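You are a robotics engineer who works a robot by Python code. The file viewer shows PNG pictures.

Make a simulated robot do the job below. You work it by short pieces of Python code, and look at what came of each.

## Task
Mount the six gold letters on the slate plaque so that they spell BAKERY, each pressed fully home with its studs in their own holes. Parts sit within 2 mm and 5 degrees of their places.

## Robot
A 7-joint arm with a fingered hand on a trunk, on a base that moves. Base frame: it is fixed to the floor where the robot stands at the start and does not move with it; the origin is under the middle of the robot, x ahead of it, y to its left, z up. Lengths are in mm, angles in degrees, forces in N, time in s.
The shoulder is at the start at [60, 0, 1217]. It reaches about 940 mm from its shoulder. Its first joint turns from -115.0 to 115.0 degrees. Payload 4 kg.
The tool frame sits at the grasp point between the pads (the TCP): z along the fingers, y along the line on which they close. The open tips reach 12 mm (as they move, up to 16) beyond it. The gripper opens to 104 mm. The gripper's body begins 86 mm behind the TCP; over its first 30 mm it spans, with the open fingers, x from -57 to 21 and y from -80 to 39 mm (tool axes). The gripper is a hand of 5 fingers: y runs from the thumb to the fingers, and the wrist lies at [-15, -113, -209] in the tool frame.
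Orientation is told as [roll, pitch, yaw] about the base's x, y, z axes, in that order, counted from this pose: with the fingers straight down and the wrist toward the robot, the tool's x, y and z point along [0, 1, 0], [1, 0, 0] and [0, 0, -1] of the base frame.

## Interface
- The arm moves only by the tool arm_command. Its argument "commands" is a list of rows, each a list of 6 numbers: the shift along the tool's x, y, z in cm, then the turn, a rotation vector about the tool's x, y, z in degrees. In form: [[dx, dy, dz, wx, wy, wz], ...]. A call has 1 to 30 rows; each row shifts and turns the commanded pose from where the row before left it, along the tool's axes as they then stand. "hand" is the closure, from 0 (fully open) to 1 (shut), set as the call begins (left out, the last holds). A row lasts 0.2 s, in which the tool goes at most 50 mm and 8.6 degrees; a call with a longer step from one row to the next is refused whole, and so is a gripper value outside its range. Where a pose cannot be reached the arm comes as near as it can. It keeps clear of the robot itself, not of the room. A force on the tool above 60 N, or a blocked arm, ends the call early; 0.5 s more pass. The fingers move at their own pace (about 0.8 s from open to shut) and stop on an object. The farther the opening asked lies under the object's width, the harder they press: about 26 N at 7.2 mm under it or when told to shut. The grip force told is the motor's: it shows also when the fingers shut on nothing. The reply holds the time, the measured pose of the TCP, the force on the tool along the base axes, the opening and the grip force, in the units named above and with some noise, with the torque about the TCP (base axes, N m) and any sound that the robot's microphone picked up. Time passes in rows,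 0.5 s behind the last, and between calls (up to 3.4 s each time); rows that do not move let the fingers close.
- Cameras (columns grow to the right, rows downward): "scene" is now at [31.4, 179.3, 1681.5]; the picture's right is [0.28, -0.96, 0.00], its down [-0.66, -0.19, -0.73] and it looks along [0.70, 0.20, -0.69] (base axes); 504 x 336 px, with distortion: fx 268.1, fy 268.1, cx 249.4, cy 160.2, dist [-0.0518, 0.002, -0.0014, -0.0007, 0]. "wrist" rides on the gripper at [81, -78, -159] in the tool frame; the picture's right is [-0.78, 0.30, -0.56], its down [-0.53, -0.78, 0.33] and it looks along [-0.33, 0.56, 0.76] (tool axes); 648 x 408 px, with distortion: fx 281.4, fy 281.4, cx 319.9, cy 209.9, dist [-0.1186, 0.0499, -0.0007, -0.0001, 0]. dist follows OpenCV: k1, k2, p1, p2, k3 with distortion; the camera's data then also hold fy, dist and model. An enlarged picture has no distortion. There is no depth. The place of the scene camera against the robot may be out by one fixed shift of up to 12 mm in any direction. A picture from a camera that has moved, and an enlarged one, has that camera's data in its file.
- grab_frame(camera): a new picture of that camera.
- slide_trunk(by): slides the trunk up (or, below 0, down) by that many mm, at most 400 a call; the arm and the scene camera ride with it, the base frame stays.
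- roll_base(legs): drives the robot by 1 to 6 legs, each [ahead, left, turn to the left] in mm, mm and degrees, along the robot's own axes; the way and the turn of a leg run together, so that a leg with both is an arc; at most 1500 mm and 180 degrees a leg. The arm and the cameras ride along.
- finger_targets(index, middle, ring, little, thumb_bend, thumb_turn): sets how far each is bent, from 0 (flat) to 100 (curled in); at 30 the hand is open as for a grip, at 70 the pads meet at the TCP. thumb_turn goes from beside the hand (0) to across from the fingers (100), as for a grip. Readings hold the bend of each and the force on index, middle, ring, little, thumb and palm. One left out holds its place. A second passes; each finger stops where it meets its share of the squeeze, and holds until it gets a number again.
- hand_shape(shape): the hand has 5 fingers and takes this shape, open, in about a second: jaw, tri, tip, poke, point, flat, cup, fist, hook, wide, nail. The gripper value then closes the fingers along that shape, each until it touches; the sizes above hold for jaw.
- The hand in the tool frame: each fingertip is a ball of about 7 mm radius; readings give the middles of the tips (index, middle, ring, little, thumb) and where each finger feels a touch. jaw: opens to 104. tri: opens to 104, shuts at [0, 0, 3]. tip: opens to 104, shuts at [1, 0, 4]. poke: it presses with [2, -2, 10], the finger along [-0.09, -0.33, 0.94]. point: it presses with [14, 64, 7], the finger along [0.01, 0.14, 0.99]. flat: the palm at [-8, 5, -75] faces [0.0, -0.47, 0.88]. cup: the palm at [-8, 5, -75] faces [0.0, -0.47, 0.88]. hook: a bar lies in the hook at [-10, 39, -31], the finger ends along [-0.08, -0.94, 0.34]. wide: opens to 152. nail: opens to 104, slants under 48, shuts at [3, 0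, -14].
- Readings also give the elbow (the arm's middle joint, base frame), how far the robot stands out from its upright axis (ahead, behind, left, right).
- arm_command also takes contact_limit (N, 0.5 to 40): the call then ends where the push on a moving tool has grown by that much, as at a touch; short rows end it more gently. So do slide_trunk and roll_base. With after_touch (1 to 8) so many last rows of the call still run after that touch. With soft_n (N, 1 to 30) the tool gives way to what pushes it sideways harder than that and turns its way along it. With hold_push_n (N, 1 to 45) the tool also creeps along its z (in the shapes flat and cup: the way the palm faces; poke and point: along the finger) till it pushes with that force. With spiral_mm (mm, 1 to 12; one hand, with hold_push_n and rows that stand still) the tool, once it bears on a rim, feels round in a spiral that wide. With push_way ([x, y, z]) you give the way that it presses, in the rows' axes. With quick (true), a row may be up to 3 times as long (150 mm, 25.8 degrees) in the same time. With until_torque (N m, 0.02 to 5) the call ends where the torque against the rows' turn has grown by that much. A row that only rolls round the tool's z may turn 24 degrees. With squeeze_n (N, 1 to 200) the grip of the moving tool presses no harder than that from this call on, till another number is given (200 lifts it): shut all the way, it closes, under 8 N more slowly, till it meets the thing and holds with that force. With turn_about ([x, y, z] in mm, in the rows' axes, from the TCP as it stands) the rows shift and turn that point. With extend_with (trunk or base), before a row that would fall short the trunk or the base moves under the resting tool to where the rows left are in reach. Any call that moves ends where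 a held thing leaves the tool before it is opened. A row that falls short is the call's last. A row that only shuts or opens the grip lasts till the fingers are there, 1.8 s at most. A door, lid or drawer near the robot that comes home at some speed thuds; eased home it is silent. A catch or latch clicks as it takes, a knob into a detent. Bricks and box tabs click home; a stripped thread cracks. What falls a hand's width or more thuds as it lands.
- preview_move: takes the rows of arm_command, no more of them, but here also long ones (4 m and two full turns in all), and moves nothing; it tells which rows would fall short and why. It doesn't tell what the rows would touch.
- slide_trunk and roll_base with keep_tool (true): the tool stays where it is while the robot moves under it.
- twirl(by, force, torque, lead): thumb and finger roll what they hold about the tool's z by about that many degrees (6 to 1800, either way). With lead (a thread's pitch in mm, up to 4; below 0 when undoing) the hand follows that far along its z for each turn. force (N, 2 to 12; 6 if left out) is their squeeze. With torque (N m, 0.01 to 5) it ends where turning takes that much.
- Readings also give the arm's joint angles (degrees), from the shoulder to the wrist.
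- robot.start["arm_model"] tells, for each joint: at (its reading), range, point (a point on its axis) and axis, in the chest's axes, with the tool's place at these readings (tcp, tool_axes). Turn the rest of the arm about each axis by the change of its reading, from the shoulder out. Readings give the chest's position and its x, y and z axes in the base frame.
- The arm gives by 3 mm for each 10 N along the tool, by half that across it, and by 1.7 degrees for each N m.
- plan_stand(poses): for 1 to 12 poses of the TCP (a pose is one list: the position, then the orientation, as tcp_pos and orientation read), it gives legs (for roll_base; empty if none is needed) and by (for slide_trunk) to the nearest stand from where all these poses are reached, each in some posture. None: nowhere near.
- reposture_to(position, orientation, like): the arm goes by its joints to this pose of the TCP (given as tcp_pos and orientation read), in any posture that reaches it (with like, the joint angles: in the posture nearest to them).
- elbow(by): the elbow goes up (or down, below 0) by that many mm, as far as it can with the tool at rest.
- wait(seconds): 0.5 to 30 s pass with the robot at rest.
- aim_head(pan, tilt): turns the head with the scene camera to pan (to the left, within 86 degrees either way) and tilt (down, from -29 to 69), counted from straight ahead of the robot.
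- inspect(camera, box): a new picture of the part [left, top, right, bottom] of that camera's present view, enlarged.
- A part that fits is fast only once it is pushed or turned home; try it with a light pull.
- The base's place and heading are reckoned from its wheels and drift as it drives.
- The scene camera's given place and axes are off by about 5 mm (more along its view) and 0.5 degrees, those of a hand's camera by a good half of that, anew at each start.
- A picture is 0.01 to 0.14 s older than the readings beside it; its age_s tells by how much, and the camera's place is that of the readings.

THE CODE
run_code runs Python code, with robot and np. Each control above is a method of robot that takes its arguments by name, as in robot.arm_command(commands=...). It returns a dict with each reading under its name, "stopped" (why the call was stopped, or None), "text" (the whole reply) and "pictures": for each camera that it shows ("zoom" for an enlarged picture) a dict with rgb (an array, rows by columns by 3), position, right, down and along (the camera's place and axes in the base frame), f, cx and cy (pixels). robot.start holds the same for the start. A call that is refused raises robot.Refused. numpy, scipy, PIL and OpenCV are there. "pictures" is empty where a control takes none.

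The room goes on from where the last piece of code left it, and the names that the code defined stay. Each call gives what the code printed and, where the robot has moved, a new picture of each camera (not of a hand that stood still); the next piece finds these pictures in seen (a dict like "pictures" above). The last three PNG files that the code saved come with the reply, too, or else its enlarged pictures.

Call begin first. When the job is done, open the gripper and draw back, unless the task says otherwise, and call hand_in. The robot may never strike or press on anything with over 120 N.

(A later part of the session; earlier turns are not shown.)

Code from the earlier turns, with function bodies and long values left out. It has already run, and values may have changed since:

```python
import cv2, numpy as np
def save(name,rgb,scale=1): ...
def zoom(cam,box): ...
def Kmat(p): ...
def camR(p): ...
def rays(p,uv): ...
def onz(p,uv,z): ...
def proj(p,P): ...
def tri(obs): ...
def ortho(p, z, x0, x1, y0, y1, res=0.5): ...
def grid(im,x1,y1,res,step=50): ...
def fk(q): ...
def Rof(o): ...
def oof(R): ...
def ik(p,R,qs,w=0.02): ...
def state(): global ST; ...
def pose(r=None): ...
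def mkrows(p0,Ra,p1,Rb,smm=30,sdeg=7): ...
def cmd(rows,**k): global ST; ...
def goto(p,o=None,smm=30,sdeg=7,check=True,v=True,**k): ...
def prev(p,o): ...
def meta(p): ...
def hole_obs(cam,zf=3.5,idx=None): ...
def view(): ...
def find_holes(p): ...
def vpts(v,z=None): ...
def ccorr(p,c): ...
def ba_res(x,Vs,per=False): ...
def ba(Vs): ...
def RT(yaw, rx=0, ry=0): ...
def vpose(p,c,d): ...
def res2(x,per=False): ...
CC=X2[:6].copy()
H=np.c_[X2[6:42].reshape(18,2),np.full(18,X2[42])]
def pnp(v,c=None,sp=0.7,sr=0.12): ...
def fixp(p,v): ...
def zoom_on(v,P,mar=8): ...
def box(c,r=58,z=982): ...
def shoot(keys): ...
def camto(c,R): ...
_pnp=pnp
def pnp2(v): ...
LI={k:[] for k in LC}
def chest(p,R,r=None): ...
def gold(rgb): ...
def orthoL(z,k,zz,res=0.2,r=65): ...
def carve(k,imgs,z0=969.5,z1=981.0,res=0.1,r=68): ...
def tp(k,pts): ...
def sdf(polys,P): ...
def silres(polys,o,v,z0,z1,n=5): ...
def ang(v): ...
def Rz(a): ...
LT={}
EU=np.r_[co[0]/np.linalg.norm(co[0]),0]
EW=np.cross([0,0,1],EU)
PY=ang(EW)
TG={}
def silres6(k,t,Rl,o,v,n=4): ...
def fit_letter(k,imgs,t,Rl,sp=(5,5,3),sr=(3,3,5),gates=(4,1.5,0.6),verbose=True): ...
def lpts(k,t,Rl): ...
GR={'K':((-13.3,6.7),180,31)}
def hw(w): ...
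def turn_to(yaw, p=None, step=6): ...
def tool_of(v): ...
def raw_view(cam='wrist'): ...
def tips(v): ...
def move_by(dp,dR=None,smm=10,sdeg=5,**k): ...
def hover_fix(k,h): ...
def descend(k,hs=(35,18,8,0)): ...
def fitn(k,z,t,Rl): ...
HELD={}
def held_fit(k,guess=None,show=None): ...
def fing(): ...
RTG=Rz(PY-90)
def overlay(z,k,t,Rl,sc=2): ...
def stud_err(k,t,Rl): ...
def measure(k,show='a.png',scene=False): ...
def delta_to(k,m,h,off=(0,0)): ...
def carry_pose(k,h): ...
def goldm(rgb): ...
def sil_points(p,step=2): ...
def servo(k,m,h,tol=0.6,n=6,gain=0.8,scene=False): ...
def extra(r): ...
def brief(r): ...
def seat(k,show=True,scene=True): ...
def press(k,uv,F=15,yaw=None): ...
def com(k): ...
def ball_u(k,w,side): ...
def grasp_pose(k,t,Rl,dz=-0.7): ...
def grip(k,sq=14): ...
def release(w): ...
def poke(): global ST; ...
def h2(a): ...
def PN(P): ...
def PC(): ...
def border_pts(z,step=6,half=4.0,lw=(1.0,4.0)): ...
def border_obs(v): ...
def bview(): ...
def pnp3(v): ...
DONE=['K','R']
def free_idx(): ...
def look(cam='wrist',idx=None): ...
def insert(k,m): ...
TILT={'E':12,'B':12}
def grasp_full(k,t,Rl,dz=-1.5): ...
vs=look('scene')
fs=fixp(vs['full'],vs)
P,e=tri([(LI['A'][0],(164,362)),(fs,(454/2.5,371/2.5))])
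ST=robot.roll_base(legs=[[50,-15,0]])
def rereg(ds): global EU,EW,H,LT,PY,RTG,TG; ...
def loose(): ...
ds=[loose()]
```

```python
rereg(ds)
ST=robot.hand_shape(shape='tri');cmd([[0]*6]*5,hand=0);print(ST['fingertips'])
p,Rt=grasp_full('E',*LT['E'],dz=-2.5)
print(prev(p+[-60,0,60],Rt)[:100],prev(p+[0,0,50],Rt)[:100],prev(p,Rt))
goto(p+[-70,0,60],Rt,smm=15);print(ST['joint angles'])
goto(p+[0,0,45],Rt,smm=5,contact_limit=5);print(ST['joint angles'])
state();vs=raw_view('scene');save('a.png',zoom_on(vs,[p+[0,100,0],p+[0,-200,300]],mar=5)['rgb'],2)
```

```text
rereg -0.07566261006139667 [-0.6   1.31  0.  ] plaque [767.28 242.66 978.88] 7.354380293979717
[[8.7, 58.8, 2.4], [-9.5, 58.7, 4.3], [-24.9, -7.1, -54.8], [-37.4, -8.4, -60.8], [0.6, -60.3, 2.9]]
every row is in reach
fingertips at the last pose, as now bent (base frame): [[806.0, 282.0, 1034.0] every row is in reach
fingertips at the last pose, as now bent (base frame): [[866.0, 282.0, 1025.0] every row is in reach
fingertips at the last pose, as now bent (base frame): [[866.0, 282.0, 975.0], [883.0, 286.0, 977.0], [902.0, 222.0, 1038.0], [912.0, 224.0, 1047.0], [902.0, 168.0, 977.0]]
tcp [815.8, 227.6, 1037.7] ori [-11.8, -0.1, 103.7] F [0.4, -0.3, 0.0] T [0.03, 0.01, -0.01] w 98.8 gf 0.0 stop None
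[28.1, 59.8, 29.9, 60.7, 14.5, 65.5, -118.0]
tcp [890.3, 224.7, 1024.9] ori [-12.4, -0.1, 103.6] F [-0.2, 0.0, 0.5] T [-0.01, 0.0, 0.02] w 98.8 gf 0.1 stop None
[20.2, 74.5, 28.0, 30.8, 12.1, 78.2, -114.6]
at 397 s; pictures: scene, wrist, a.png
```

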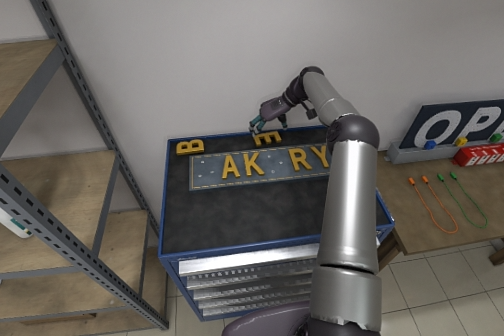

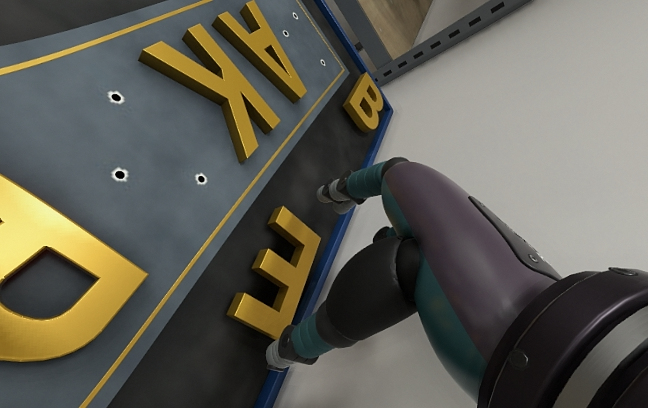

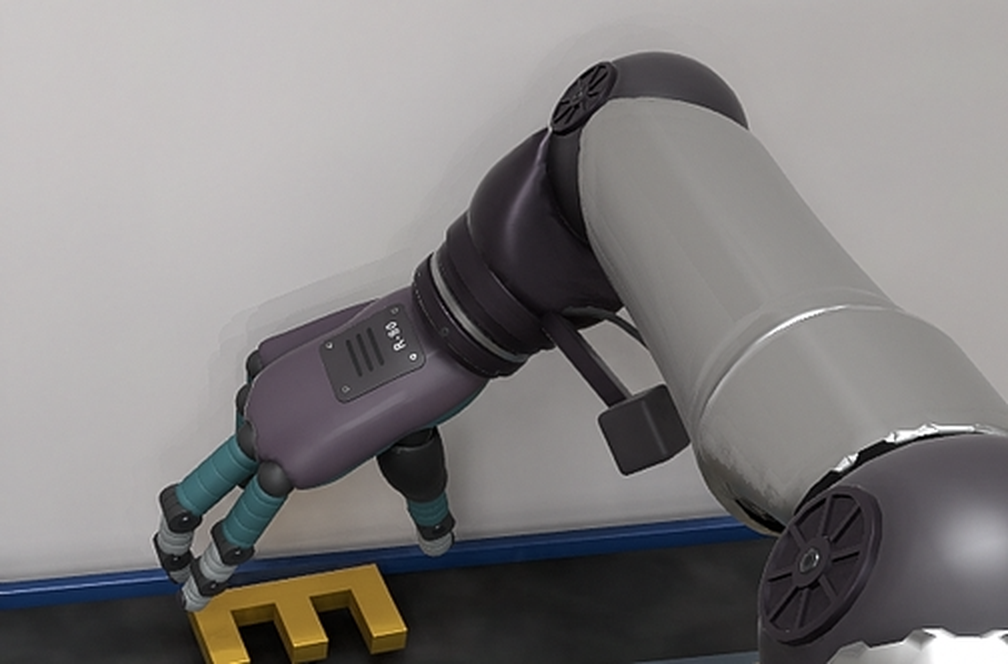

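```python
def hover_fix2(k,h,dz):
    state();v=raw_view();z=zoom_on(v,lpts(k,*LT[k]));t,Rl=fit_letter(k,[z],*LT[k],sp=(3,3,1),sr=(.3,.3,3))
    p,Rg=grasp_full(k,t,Rl,dz);pt,Rt=tool_of(v);ft=np.array(ST['fingertips'])
    p=p-Rg[:,1]*(ft[:2,1].min()+ft[4,1])/2
    print(' tips',((tips(v)-t)@Rl).round(1).tolist(),'w',ST['width'])
    return p+[0,0,h]-pt,Rg@Rt.T,(t,Rl,z)
def descend2(k,hs,dz):
    for h in hs:
        dp,dR,(t,Rl,z)=hover_fix2(k,h,dz)
        if np.linalg.norm(dp[:2])>7 or fitn(k,z,t,Rl)<120: print('letter not as expected');return False
        r=move_by(dp,dR,smm=4,contact_limit=3)
        if r['stopped']: return False
    dp,dR,(t,Rl,z)=hover_fix2(k,hs[-1],dz);print('left',dp)
    save('a.png',overlay(z,k,t,Rl));return True
print(descend2('E',(28,17),-2.5))
```

```text
fit E [897.94 229.71 981.52] rpy [  -0.17   -0.35 -166.16] n [(508, 863)] med [0.039]
 tips [[17.2, -56.3, 38.8], [-0.9, -56.1, 40.9], [9.6, 62.8, 40.3]] w 98.8
tcp [887.1, 228.2, 1006.2] ori [-11.9, -0.1, 103.6] F [0.2, -0.9, -0.2] T [-0.02, 0.0, -0.01] w 98.8 gf 0.1 stop None
fit E [897.93 228.44 981.5 ] rpy [  -0.1    -0.29 -166.11] n [(457, 859)] med [0.043]
 tips [[18.9, -60.1, 20.7], [0.7, -60.0, 22.7], [11.3, 59.0, 22.0]] w 98.8
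tcp [887.6, 228.1, 995.4] ori [-12.3, 0.0, 103.7] F [-1.1, 0.2, -0.2] T [0.01, -0.02, 0.02] w 98.8 gf 0.0 stop None
fit E [897.76 229.32 982.14] rpy [  -0.15   -0.32 -166.15] n [(409, 867)] med [0.047]
 tips [[19.4, -60.0, 9.8], [1.2, -59.8, 11.9], [11.7, 59.1, 11.3]] w 98.8
left [ 0.84 -0.14  0.26]
True
at 401 s; pictures: scene, wrist, a.png
```

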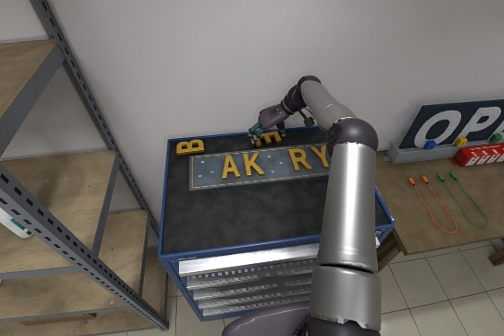

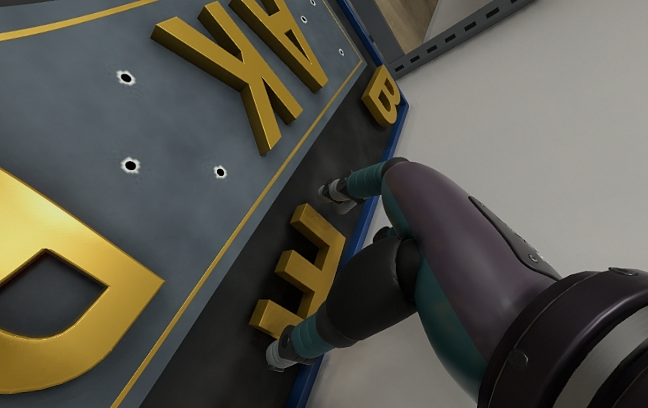

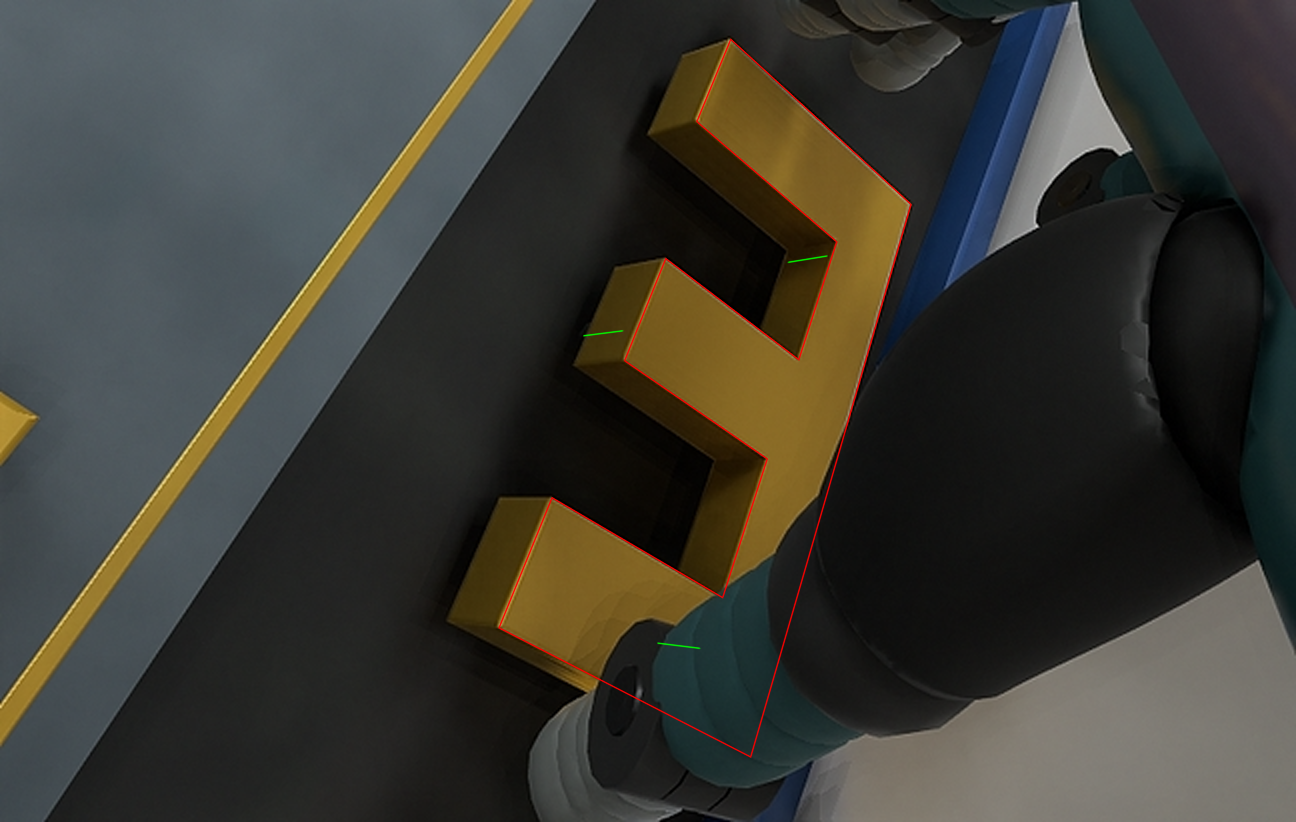

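```python
ok=descend2('E',(8,0),-2.5);print(ok)
if ok: grip('E',14)
```

```text
fit E [897.76 229.34 982.11] rpy [  -0.15   -0.29 -166.15] n [(410, 867)] med [0.045]
 tips [[19.4, -60.0, 9.8], [1.2, -59.8, 11.9], [11.8, 59.1, 11.4]] w 98.8
tcp [887.5, 228.1, 987.6] ori [-12.2, 0.0, 104.2] F [0.8, -0.3, -0.4] T [-0.01, -0.01, -0.03] w 98.8 gf 0.0 stop None
fit E [898.24 228.65 981.34] rpy [  -0.1    -0.29 -166.21] n [(369, 859)] med [0.047]
 tips [[19.1, -60.1, 1.6], [0.9, -60.1, 3.6], [10.4, 59.0, 3.0]] w 98.8
tcp [887.1, 228.7, 978.3] ori [-11.6, -0.1, 103.7] F [-0.2, 0.5, 0.9] T [0.02, -0.03, 0.01] w 98.8 gf 0.0 stop None
fit E [897.28 230.12 981.01] rpy [  -0.05   -0.27 -166.22] n [(336, 924)] med [0.046]
 tips [[19.5, -59.6, -7.7], [1.3, -59.5, -5.8], [11.8, 59.5, -6.6]] w 98.8
left [0.9  0.22 1.05]
True
 w 89.9 gf 13.6 ff [10.1, 6.4, 0.0, 0.0, 16.4, 0.0] F [0.1, 0.16, -0.01]
fit E [896.52 232.27 981.35] rpy [   0.29   -0.25 -165.84] n [(332, 899)] med [0.054]
 in tool [-11.96   1.47  -1.51] [  0.28 -11.86  90.57] tips [[18.6, -52.8, -9.5], [2.2, -53.4, -5.7], [11.6, 52.8, -7.5]]
tcp [888.5, 227.1, 1003.2] ori [-11.6, -0.2, 103.7] F [-0.1, 0.6, -0.3] T [-0.01, -0.01, 0.0] w 89.8 gf 14.4 stop None
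 w 89.8 gf 13.6 ff [10.0, 6.5, 0.0, 0.1, 16.5, 0.1] F [0.33, 0.13, -0.66]
fit E [ 897.45  230.76 1008.01] rpy [   0.33   -0.65 -166.02] n [(325, 762)] med [0.056]
 in tool [-11.89   1.39  -1.46] [  0.45 -12.14  90.29] tips [[18.8, -52.8, -9.4], [2.4, -53.5, -5.6], [10.8, 52.8, -6.9]]
at 409 s; pictures: scene, wrist, a.png
```

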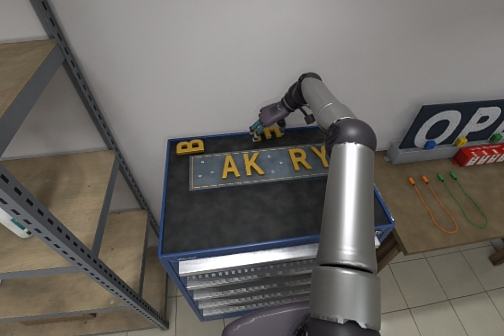

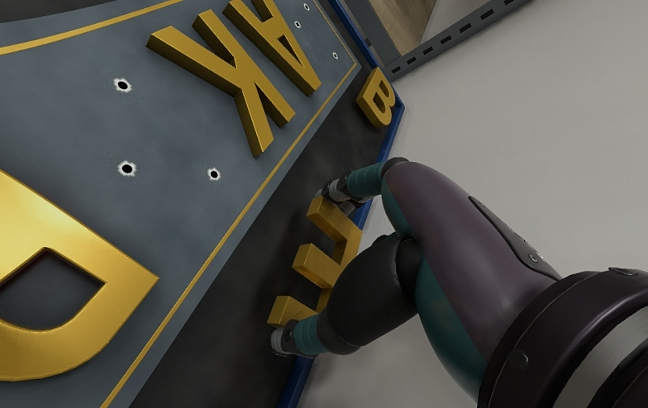

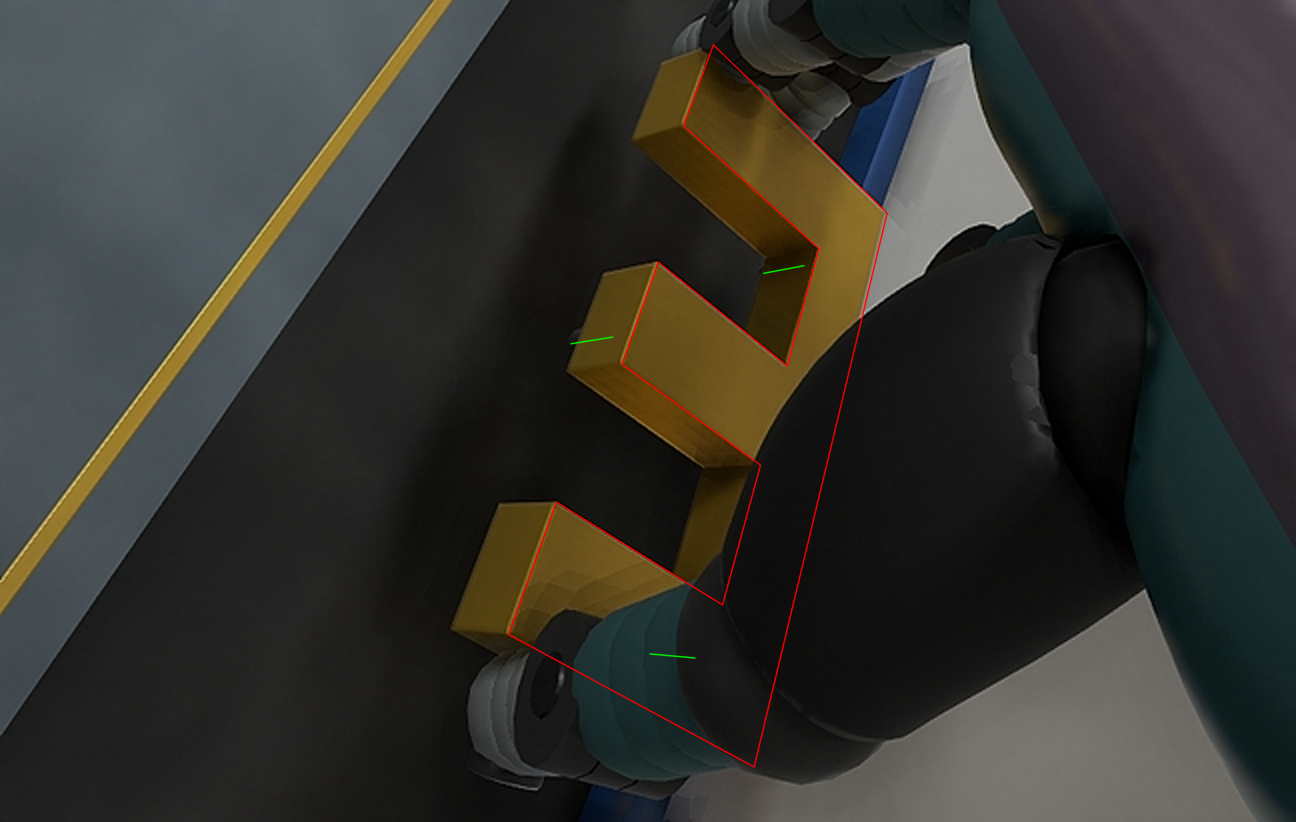

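```python
move_by([-15,0,40],smm=10,contact_limit=6)
tE=np.array([655,30,981.]);RE=Rz(-166-3)
Rt=RE@HELD['E'][1].T;p=tE-Rt@HELD['E'][0]
print(PN(tE),prev(p+[0,0,60],Rt)[:60])
goto(p+[0,0,70],Rt,smm=20);goto(p+[0,0,10],Rt,smm=10,contact_limit=4);state()
t,Rl=held_fit('E')
move_by([0,0,981-t[2]-1.5],RE@Rl.T,smm=2,contact_limit=3);state();fing()
t,Rl=held_fit('E',show='a.png')
```

```text
tcp [874.1, 227.0, 1044.2] ori [-11.7, -0.1, 103.6] F [-0.7, 0.5, -0.5] T [-0.01, 0.04, 0.01] w 89.8 gf 13.6 stop None
[ 54.09 653.45 981.  ] every row is in reach
fingertips at the last pose, as now be
tcp [643.6, 26.4, 1046.2] ori [-12.0, -0.1, 101.0] F [0.5, 0.3, -0.3] T [0.01, 0.01, 0.0] w 89.8 gf 13.6 stop None
tcp [643.4, 26.1, 986.8] ori [-12.3, -1.0, 100.5] F [0.2, -0.3, -0.6] T [0.02, 0.03, -0.01] w 88.1 gf 14.4 stop None
fit E [653.61  29.26 992.13] rpy [  -1.34   -1.68 -169.29] n [(333, 787)] med [0.07]
 in tool [-11.6    1.23  -1.47] [ -0.26 -13.99  90.13] tips [[18.1, -53.3, -10.6], [1.3, -52.9, -6.5], [11.4, 52.7, -6.3]]
 NOTE ["stopped in row 7: the force on the tool changed by as much as was asked; the commanded pose now lies on the row's line, as far along as the tool got"]
tcp [644.4, 25.4, 977.2] ori [-13.8, 0.2, 100.9] F [-0.2, -0.1, 0.6] T [0.0, 0.03, 0.01] w 88.1 gf 13.6 stop stopped in row 7: the force on the tool changed by as much as was asked; the commanded pose now lies on the row's line, as far along as the tool got
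 w 88.1 gf 13.7 ff [9.9, 6.8, 0.0, 0.0, 16.5, 0.0] F [0.55, 0.27, 0.15]
fit E [654.93  28.61 980.39] rpy [   0.11    0.06 -169.01] n [(324, 767)] med [0.062]
 in tool [-11.92   1.2   -1.6 ] [ -0.18 -13.78  90.15] tips [[17.5, -52.0, -10.6], [1.6, -53.0, -6.6], [11.7, 52.7, -6.5]]
at 421 s; pictures: scene, wrist, a.png
```

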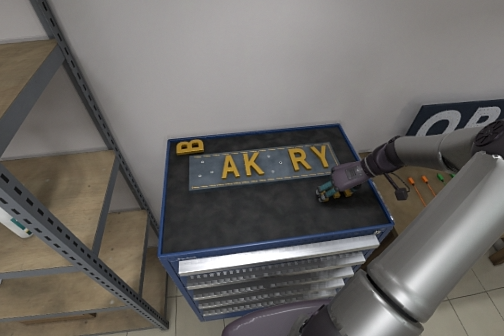

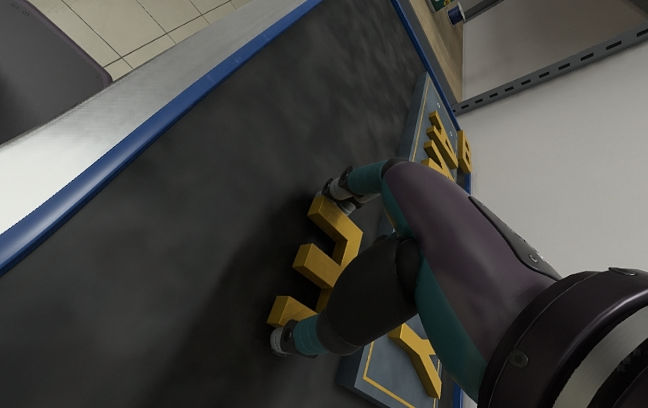

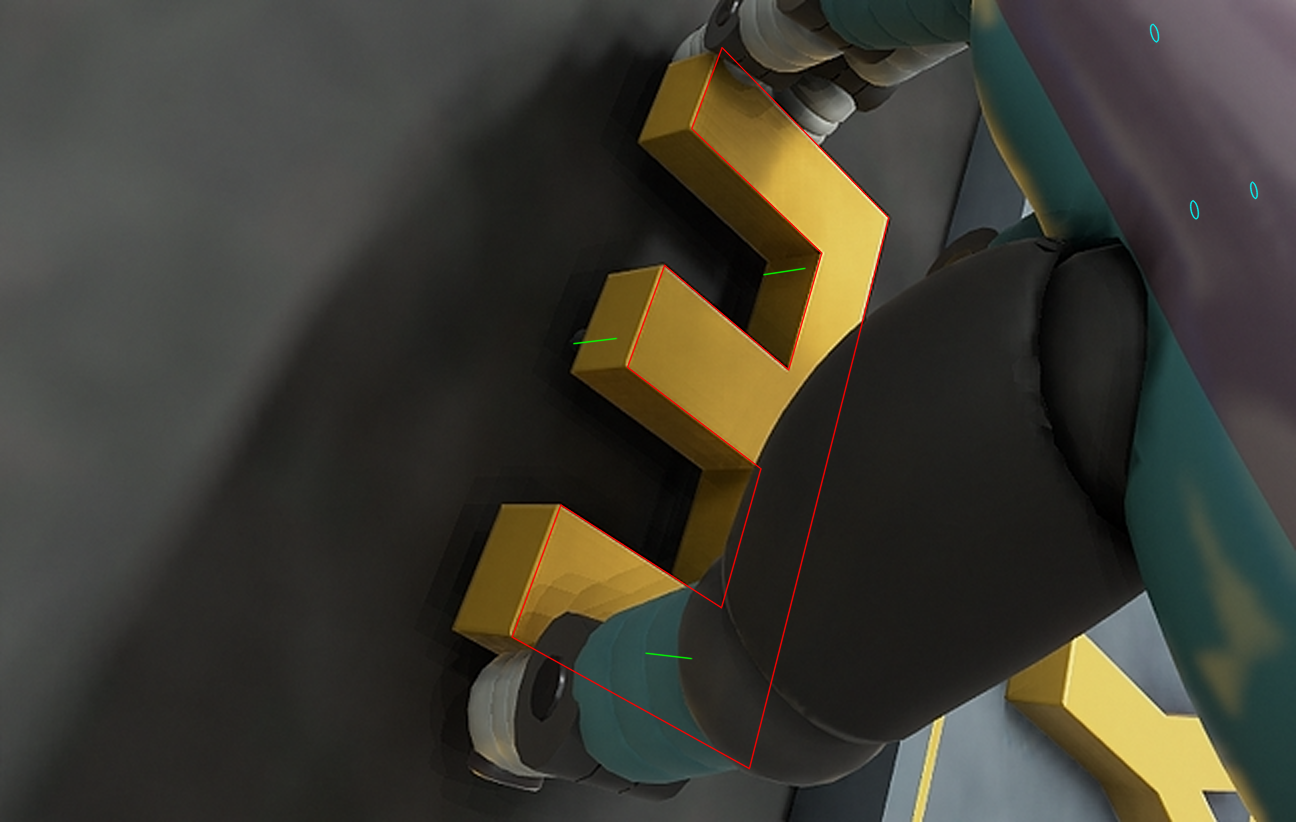

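```python
r=cmd([[0]*6]*5,hand=0);print(brief(r))
move_by([0,0,20],smm=4,contact_limit=4);move_by([0,0,60],smm=15);state()
v=raw_view();z=zoom_on(v,lpts('E',t,Rl));t,Rl=fit_letter('E',[z],np.array([*t[:2],981]),Rz(ang(Rl[:,0])),sp=(3,3,1),sr=(.3,.3,3))
LT['E']=(np.array([*t[:2],981]),Rz(ang(Rl[:,0])))
GR['E']=((-2.2,0.5),180,45.8);TILT['E']=0
cmd([[0]*6]*2,hand=hw(62))
goto(ST['tcp_pos'],[0,0,95])
p,yaw=grasp_pose('E',*LT['E']);print(p,yaw);turn_to(yaw,p+[0,0,60])
print(prev(p,[0,0,yaw])[:80])
print(descend('E'));print(ST['joint angles'])
```

```text
tcp [643.0, 27.0, 976.6] ori [-13.8, 0.2, 100.9] F [0.2, -0.3, 0.4] T [-0.02, 0.02, 0.0] w 96.6 gf 0.0 stop None
tcp [644.3, 25.7, 997.4] ori [-13.9, 0.2, 100.9] F [0.2, 0.3, 0.5] T [-0.03, 0.0, 0.01] w 96.6 gf 0.2 stop None
tcp [643.8, 25.7, 1056.2] ori [-13.8, 0.2, 100.9] F [0.0, 0.1, 0.2] T [0.02, 0.01, 0.0] w 96.6 gf 0.1 stop None
fit E [656.72  25.55 981.23] rpy [  -0.17   -0.48 -167.73] n [(562, 970)] med [0.034]
tcp [644.5, 25.1, 1057.3] ori [0.1, 0.2, 94.9] F [0.4, -0.3, 0.2] T [-0.01, 0.02, -0.01] w 63.6 gf 0.1 stop None
[658.98  25.53 980.3 ] 12.274841717067545
tcp [660.1, 27.1, 1040.5] ori [0.1, 0.1, 12.6] F [-0.1, -0.2, -0.1] T [-0.02, -0.01, 0.01] w 63.9 gf 0.1 stop None q [55.1, 29.7, 22.8, 113.1, 51.1, 17.2, -89.2] elbow [331.0, 40.8, 1516.3]
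every row is in reach
fingertips at the last pose, as now bent (base frame): [[6
fit E [656.83  24.61 980.64] rpy [   0.19    0.05 -167.87] n [(621, 837)] med [0.036]
goal [659.09  24.58 979.94] 12.127916180267192 tool [ 658.8    26.15 1039.81] [ 0.22 -0.01 12.57]
tcp [658.0, 25.9, 1015.0] ori [-0.3, -0.2, 12.1] F [-0.5, 0.2, 0.1] T [-0.02, -0.01, -0.03] w 63.9 gf 0.0 stop None
fit E [657.26  23.97 982.16] rpy [   0.36    0.09 -167.86] n [(579, 781)] med [0.04]
goal [659.51  23.94 981.46] 12.136131225471331 tool [ 658.72   24.48 1015.77] [-0.32 -0.23 12.11]
tcp [659.5, 24.8, 999.0] ori [0.1, -0.2, 12.1] F [0.4, -0.2, -0.9] T [0.01, 0.02, 0.04] w 63.9 gf 0.0 stop None
fit E [657.3   23.75 980.49] rpy [   0.38    0.01 -167.9 ] n [(555, 757)] med [0.039]
goal [659.56  23.72 979.8 ] 12.101756148755072 tool [661.25  23.52 998.22] [ 0.15 -0.24 12.09]
tcp [658.5, 25.5, 987.1] ori [0.3, 0.4, 12.1] F [-0.7, -0.8, -0.1] T [-0.01, 0.03, -0.02] w 63.9 gf 0.0 stop None
fit E [657.35  25.41 981.06] rpy [   0.42    0.04 -167.89] n [(551, 732)] med [0.045]
goal [659.6   25.38 980.37] 12.112931037414 tool [659.49  25.37 987.13] [ 0.27  0.37 12.14]
tcp [658.0, 24.3, 980.6] ori [-0.3, -0.1, 12.1] F [-0.3, -0.3, -0.5] T [0.0, -0.03, 0.01] w 63.9 gf 0.0 stop None
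fit E [657.02  24.97 982.35] rpy [   0.29    0.13 -167.84] n [(509, 649)] med [0.035]
goal [659.28  24.94 981.65] 12.159937930366425 tool [658.56  25.11 981.96] [-0.31 -0.01 12.14]
left [ 0.72 -0.17 -0.31]
[[-39.32  -9.3   -3.87]
 [-39.71   9.6   -4.36]
 [ 36.48   0.57  -3.01]]
True
[63.8, 41.9, 33.7, 113.7, 58.5, 5.0, -104.6]
at 444 s; pictures: scene, wrist, a.png
```

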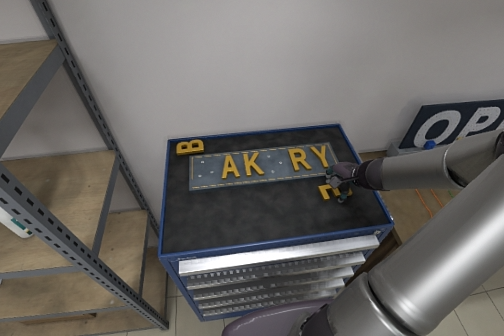

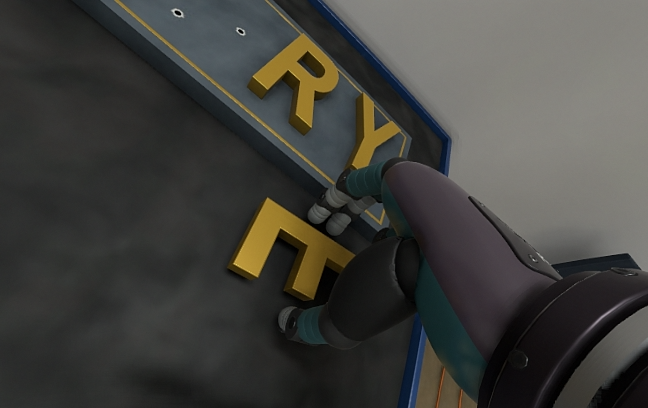

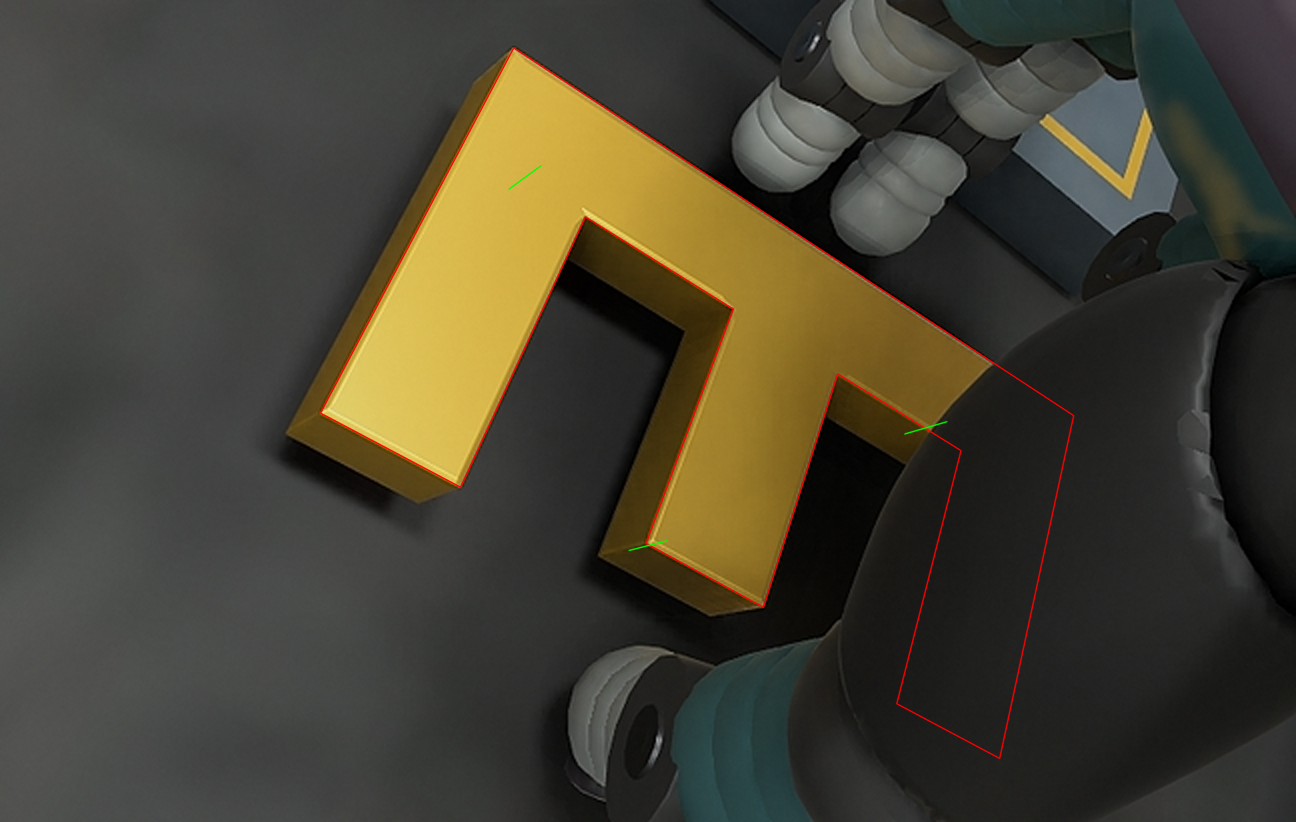

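```python
grip('E',14)
assert ST['width']>35 and abs(HELD['E'][0][2])<4
move_by([10,0,70],smm=15);print(ST['joint angles'])
turn_to(60,[730,120,1085]);turn_to(95,[770,200,1070])
held_fit('E')
p,Rt=carry_pose('E',30);print(p,oof(Rt),prev(p,Rt)[:150])
goto(p,Rt,smm=10);state();print(ST['joint angles'],ST['elbow'])
m=measure('E')
```

```text
w 38.8 gf 14.4 ff [6.4, 6.6, 0.0, 0.0, 13.2, 0.0] F [0.02, -0.06, 0.11]
fit E [654.28  24.95 982.75] rpy [  -0.04   -0.4  -168.47] n [(478, 619)] med [0.035]
 in tool [ 0.72 -4.19 -0.92] [ -0.34  -0.41 179.4 ] tips [[-30.4, -8.0, -4.4], [-29.9, 8.5, -4.1], [25.7, 0.6, -4.2]]
tcp [660.3, 25.3, 1006.6] ori [-0.3, -0.1, 12.1] F [-0.2, -0.5, -0.4] T [-0.03, 0.03, -0.02] w 38.7 gf 14.1 stop None
 w 38.7 gf 13.8 ff [6.6, 6.5, 0.0, 0.0, 13.0, 0.0] F [0.33, -0.12, -0.18]
fit E [ 655.71   25.02 1007.26] rpy [  -0.03   -0.42 -170.01] n [(462, 638)] med [0.036]
 in tool [ 1.46 -4.29 -0.9 ] [ -0.4   -0.39 177.9 ] tips [[-30.3, -8.0, -4.4], [-29.3, 8.7, -5.4], [26.3, -0.0, -3.4]]
tcp [668.1, 24.8, 1075.6] ori [-0.3, -0.1, 12.1] F [0.6, -0.4, -0.2] T [0.0, 0.01, 0.01] w 38.4 gf 13.8 stop None
[48.2, 24.8, 15.3, 110.9, 47.7, 22.5, -81.5]
tcp [729.9, 121.4, 1087.2] ori [0.3, 0.0, 60.0] F [-0.2, 0.6, -0.6] T [-0.02, -0.02, 0.01] w 38.8 gf 14.1 stop None q [40.8, 38.3, 21.5, 87.8, 30.1, 51.0, -94.9] elbow [394.1, 50.4, 1486.7]
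tcp [772.5, 198.8, 1069.8] ori [-0.1, 0.1, 94.6] F [0.3, 0.1, -0.3] T [0.03, 0.0, 0.03] w 38.8 gf 14.0 stop None q [29.2, 53.1, 25.3, 65.3, 17.2, 71.4, -105.7] elbow [471.5, 68.5, 1424.4]
fit E [ 769.64  193.95 1070.53] rpy [  0.91  -0.21 -87.54] n [(400, 1145)] med [0.052]
 in tool [ 1.09 -4.34 -0.77] [  0.8    0.02 177.89] tips [[-29.4, -9.6, -5.0], [-29.8, 9.7, -4.6], [25.5, 1.2, -4.2]]
[ 772.75  207.42 1030.09] [ 0.8  -0.01 99.46] every row is in reach
fingertips at the last pose, as now bent (base frame): [[759.0, 231.0, 1025.0], [776.0, 234.0, 1025.0], [798.0, 208.0, 1094.0], 
tcp [772.0, 206.7, 1029.1] ori [0.6, 0.2, 99.6] F [0.7, -0.2, -0.7] T [0.0, -0.01, 0.0] w 38.4 gf 14.0 stop None
[27.5, 58.4, 25.3, 62.9, 15.0, 71.8, -109.5] [495.6, 66.8, 1398.4]
wrist holes [0, 1, 2, 11] rms 0.026 d [-0.49 -0.91 -0.72 -0.03  0.04 -0.12] border [31  0 98 36] res 0.03 shift [ 0.09 -0.12 -0.2 ]
fit E [ 771.54  202.1  1029.92] rpy [  0.32  -0.15 -81.62] n [(444, 1118)] med [0.049]
 stud err (right,up,height) [[0.19, -1.21, 29.19], [1.45, -1.19, 28.8], [0.82, -0.58, 29.09]] rot [ 0.32 -0.15  1.02]
at 456 s; pictures: scene, wrist, a.png
```

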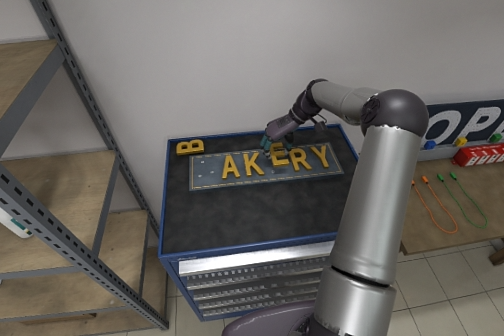

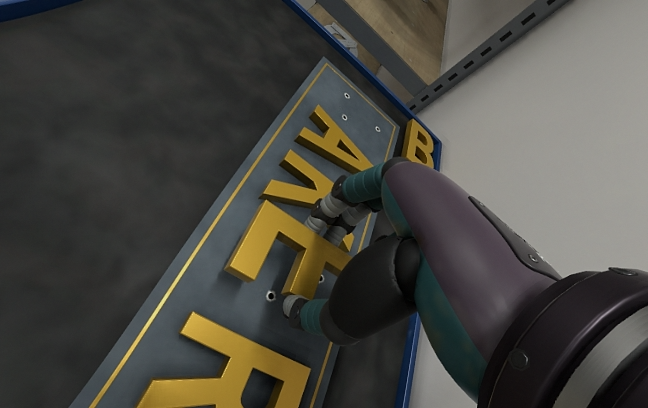

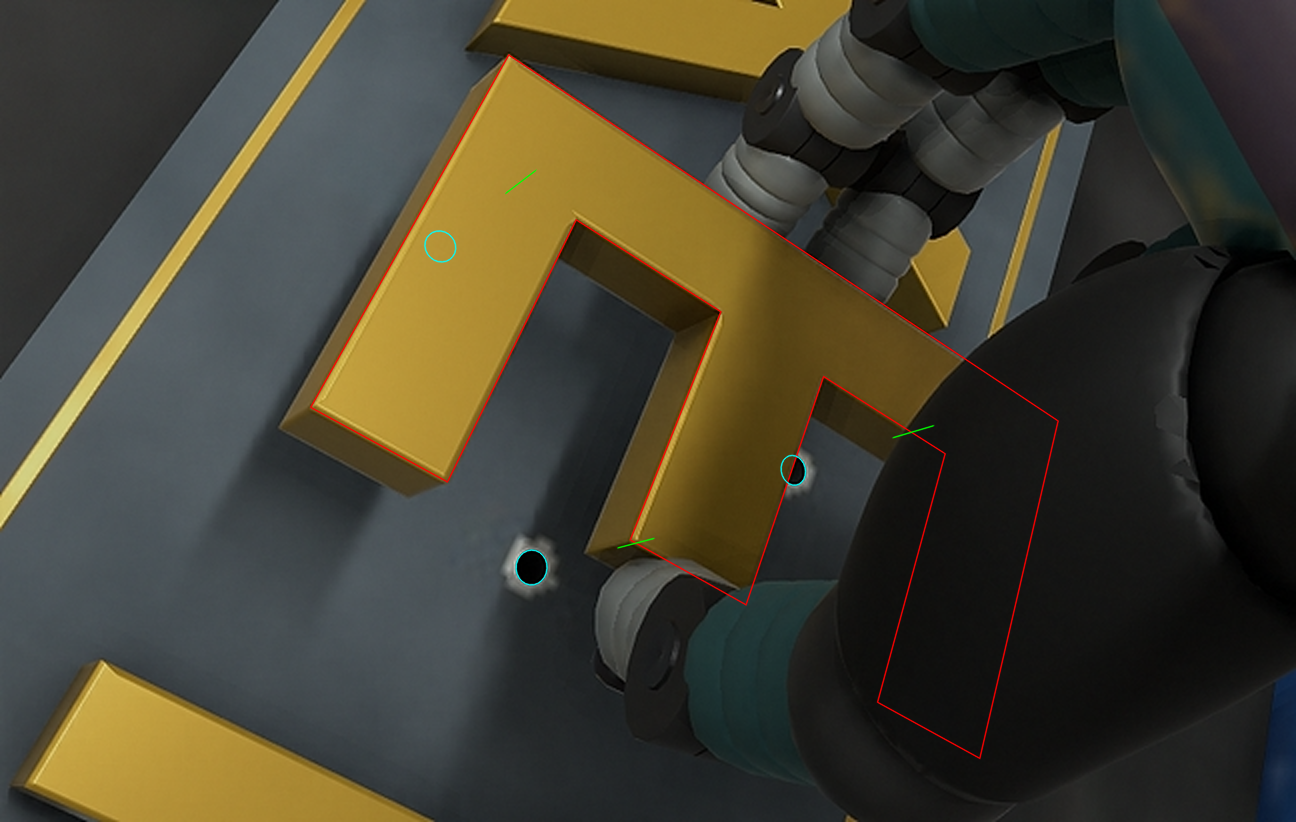

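```python
m,ok=insert('E',m)
```

```text
tcp [773.0, 207.9, 1007.3] ori [1.2, 0.2, 98.7] F [-0.1, -0.2, -0.2] T [0.05, 0.0, -0.02] w 38.4 gf 13.5 stop None
wrist holes [0, 1, 2] rms 0.015 d [ 0.06  0.84  0.27 -0.02  0.01 -0.06] border [31  0 94 36] res 0.02 shift [-0.05 -0.11  0.02]
fit E [ 772.27  202.3  1007.14] rpy [ -0.55  -0.02 -82.63] n [(460, 1102)] med [0.032]
 stud err (right,up,height) [[0.65, -0.43, 5.92], [0.68, -0.42, 6.59], [0.67, -0.43, 6.27]] rot [-0.55 -0.02  0.01]
cmd [-0.56  0.2  -3.83] [ 0.49  0.02 -0.01]
tcp [773.6, 208.1, 1004.0] ori [0.8, 0.1, 98.6] F [0.2, 0.0, -0.9] T [-0.01, 0.03, 0.04] w 38.4 gf 14.1 stop None
wrist holes [0, 1, 2] rms 0.027 d [-0.62 -0.97 -0.2  -0.04  0.03 -0.08] border [31  0 96 37] res 0.03 shift [-0.03 -0.35 -0.24]
fit E [ 772.74  202.46 1004.27] rpy [ -0.1   -0.07 -82.64] n [(462, 1078)] med [0.03]
 stud err (right,up,height) [[0.58, 0.23, 3.31], [0.6, 0.24, 3.43], [0.59, 0.23, 3.42]] rot [-0.1  -0.07  0.01]
cmd [-0.48 -0.25 -1.25] [ 0.09  0.06 -0.01]
tcp [773.0, 207.5, 1003.8] ori [0.4, -0.2, 98.6] F [-1.3, 0.2, -0.9] T [0.0, -0.02, 0.01] w 38.4 gf 14.3 stop None
wrist holes [0, 1, 2] rms 0.021 d [-0.15  0.28  0.07  0.08  0.05 -0.03] border [31  0 95 38] res 0.02 shift [ 0.08 -0.24 -0.05]
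fit E [ 772.2   202.66 1003.7 ] rpy [  0.18   0.24 -82.67] n [(463, 1082)] med [0.032]
 stud err (right,up,height) [[0.21, -0.16, 3.01], [0.19, -0.15, 2.8], [0.21, -0.18, 2.76]] rot [ 0.18  0.24 -0.03]
aligned
tcp [772.0, 209.6, 995.9] ori [0.5, -0.2, 98.6] F [-0.6, -0.6, 0.0] T [0.01, 0.01, 0.0] w 38.6 gf 13.9 stop None
 w 38.6 gf 13.7 ff [6.1, 7.6, 0.1, 0.1, 14.3, 0.1] F [0.06, -1.1, -0.04]
wrist holes [0, 1, 2] rms 0.015 d [-0.31  0.    0.23  0.   -0.02 -0.03] border [31  0 96 35] res 0.02 shift [-0.15 -0.11 -0.11]
fit E [771.89 203.21 996.14] rpy [  1.27   0.47 -82.81] n [(460, 1039)] med [0.037]
scene holes [0, 1, 2] rms 0.024 d [ 2.9  -1.78 -3.32 -0.07 -0.04 -0.4 ] 
 wrist only [[-0.37, 0.06, -3.8], [-0.57, 0.08, -5.35], [-0.47, -0.04, -4.86]]
fit E [771.83 203.15 996.39] rpy [  1.26   0.16 -82.81] n [(460, 1039), (217, 1784)] med [0.052, 0.135]
 stud err (right,up,height) [[-0.2, -0.01, -3.66], [-0.4, 0.02, -5.2], [-0.3, -0.11, -4.53]] rot [ 1.26  0.16 -0.17]
at 463 s; pictures: scene, wrist, b.png, a.png
```

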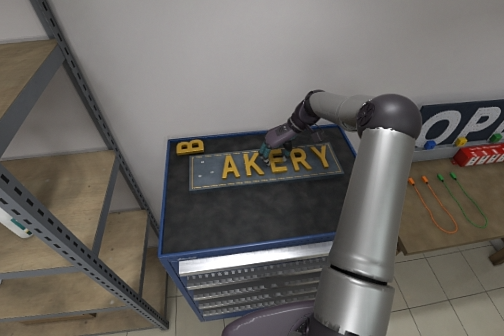

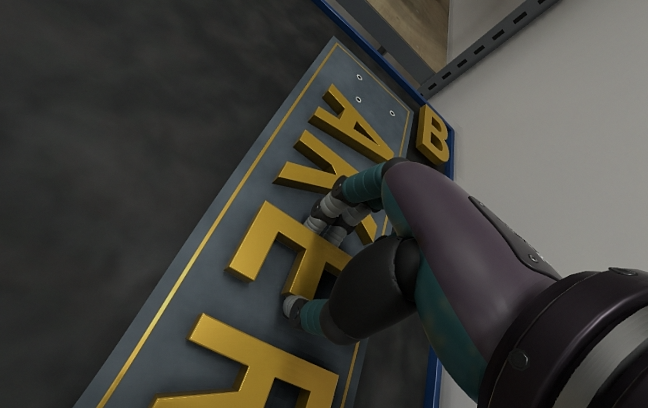

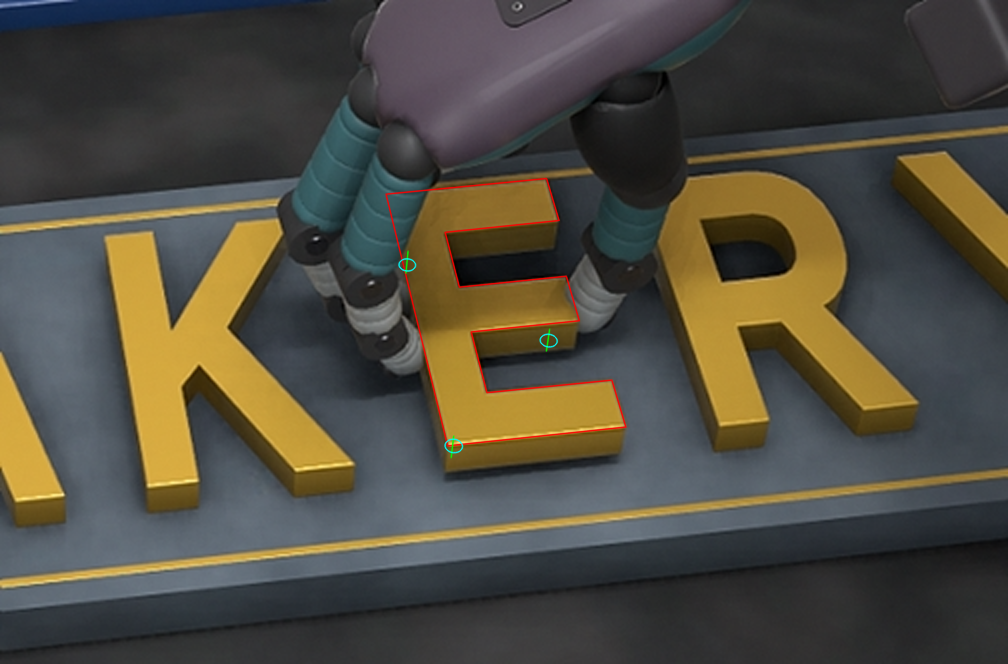

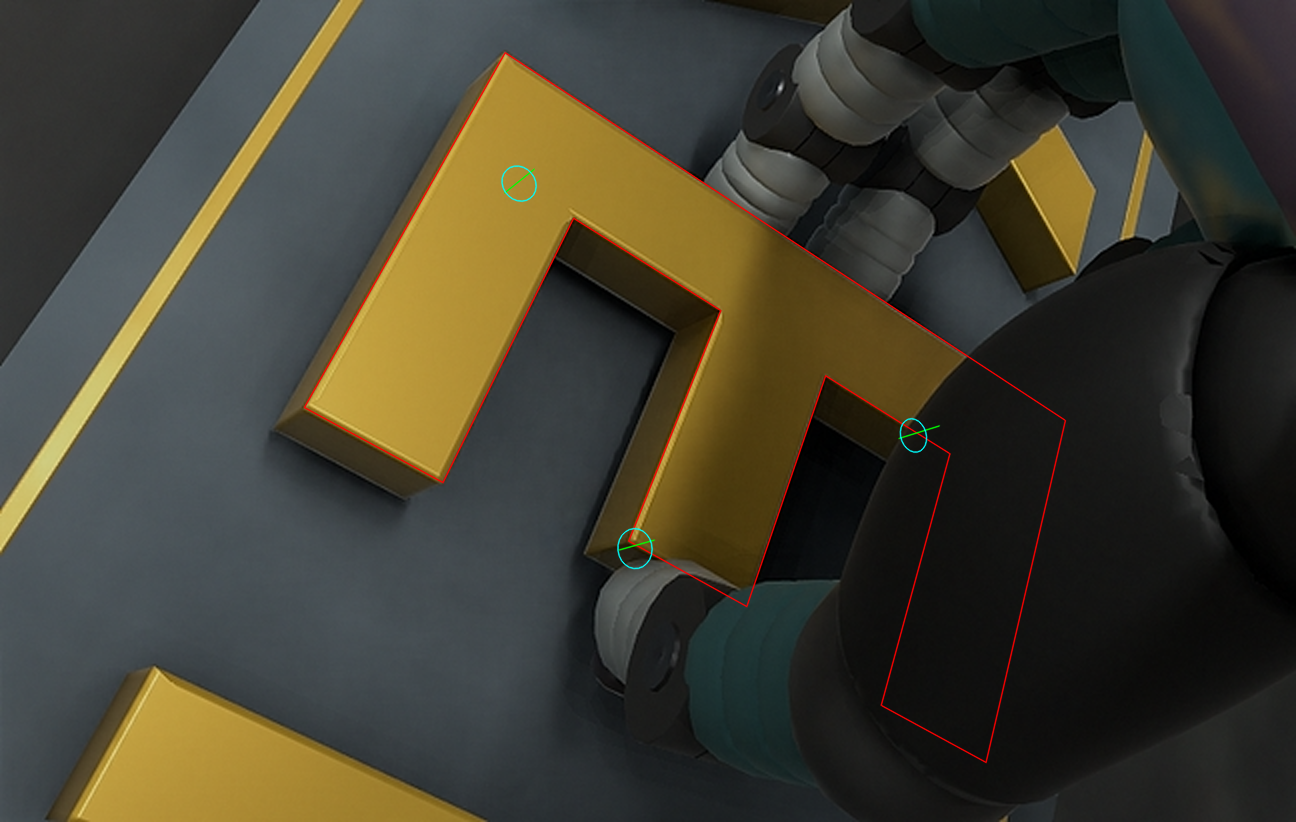

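```python
move_by([0,-0.4,-3],smm=1,contact_limit=4)
release(54);state()
t,Rl,v=seat('E',scene=False)
assert stud_err('E',t,Rl)[:,2].max()<-6
DONE.append('E')
poke();press('E',(-10,0.5),yaw=92)
move_by([20,-25,25],smm=10);state()
t,Rl,v=seat('E')
```

```text
tcp [771.7, 209.2, 993.0] ori [0.5, -0.2, 98.7] F [0.1, -0.7, -1.0] T [0.02, 0.03, 0.04] w 38.6 gf 14.2 stop None
tcp [771.7, 209.3, 993.0] ori [0.6, -0.3, 98.6] F [-0.9, -0.2, -0.4] T [0.01, 0.06, 0.03] w 55.5 gf 0.1 stop None
tcp [772.8, 208.9, 1007.7] ori [0.3, -0.3, 98.8] F [0.8, -0.4, 0.4] T [-0.01, -0.01, 0.02] w 55.5 gf 0.0 stop None
tcp [772.3, 209.3, 1042.9] ori [0.3, -0.3, 98.8] F [0.4, 0.1, 0.5] T [-0.01, 0.01, 0.01] w 55.5 gf 0.1 stop None
wrist holes [0, 1, 2] rms 0.035 d [-0.84 -0.47 -0.07  0.03  0.06 -0.13] border [31  0 98 38] res 0.02 shift [ 0.28 -0.48 -0.1 ]
fit E [772.55 203.48 990.65] rpy [  0.49  -0.38 -82.9 ] n [(572, 1310)] med [0.049]
 wrist only [[-0.17, 0.49, -10.06], [-0.47, 0.5, -10.65], [-0.32, 0.33, -10.12]]
 stud err (right,up,height) [[-0.17, 0.49, -10.06], [-0.47, 0.5, -10.65], [-0.32, 0.33, -10.12]] rot [ 0.49 -0.38 -0.26]
wrist holes [0, 1, 2] rms 0.025 d [ 0.08 -0.65  0.69  0.08  0.02 -0.08] border [31  0 93 41] res 0.02 shift [-0.02 -0.38  0.  ]
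 tip off [ 0.17  0.24 -5.28]
tcp [775.4, 213.6, 1004.2] ori [0.1, -0.1, 92.0] F [-0.8, -0.7, -0.3] T [0.03, -0.01, -0.03] w 0.0 gf 0.1 stop None
 NOTE ['heard: snap', "stopped in row 9: the force on the tool changed by as much as was asked; the commanded pose now lies on the row's line, as far along as the tool got"]
tcp [775.8, 213.9, 1002.8] ori [0.2, -0.1, 92.0] F [-0.6, -2.2, 4.0] T [-0.02, 0.03, 0.02] w 0.0 gf 0.1 stop stopped in row 9: the force on the tool changed by as much as was asked; the commanded pose now lies on the row's line, as far along as the tool got
 w 0.0 gf 0.0 ff [4.4, 0.0, 0.0, 0.1, 0.0, 0.0] F [-0.15, -1.93, 4.39]
wrist holes [0, 1, 2] rms 0.023 d [-0.94 -0.38  0.33  0.02  0.04 -0.05] border [31  0 93 41] res 0.02 shift [ 0.12 -0.15 -0.23]
 tip in letter [-10.55   3.43   9.46]
tcp [775.2, 216.3, 1023.8] ori [0.1, -0.1, 92.0] F [-0.4, -0.1, -0.3] T [-0.01, 0.02, 0.0] w 0.0 gf 0.1 stop None
tcp [795.1, 189.4, 1047.6] ori [0.1, -0.1, 92.0] F [-0.5, 0.1, 0.1] T [0.0, 0.0, -0.02] w 0.0 gf 0.1 stop None
wrist holes [0, 1, 2] rms 0.031 d [ 0.2  -0.15  0.15  0.05  0.05 -0.09] border [ 31   0 104  72] res 0.02 shift [ 0.15 -0.47  0.09]
fit E [772.51 203.02 990.65] rpy [  0.77   0.49 -82.95] n [(695, 1429)] med [0.059]
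 wrist only [[-0.02, 0.52, -9.58], [-0.39, 0.53, -10.52], [-0.2, 0.33, -10.35]]
scene holes [0, 1, 2] rms 0.024 d [ 2.87 -1.74 -3.27 -0.07 -0.04 -0.4 ] 
fit E [772.52 202.96 990.86] rpy [  0.31   0.17 -82.83] n [(694, 1429), (270, 1992)] med [0.07, 0.177]
 stud err (right,up,height) [[0.08, 0.3, -9.77], [-0.13, 0.3, -10.15], [-0.02, 0.18, -10.06]] rot [ 0.31  0.17 -0.18]
at 480 s; pictures: scene, wrist, b.png, a.png
```

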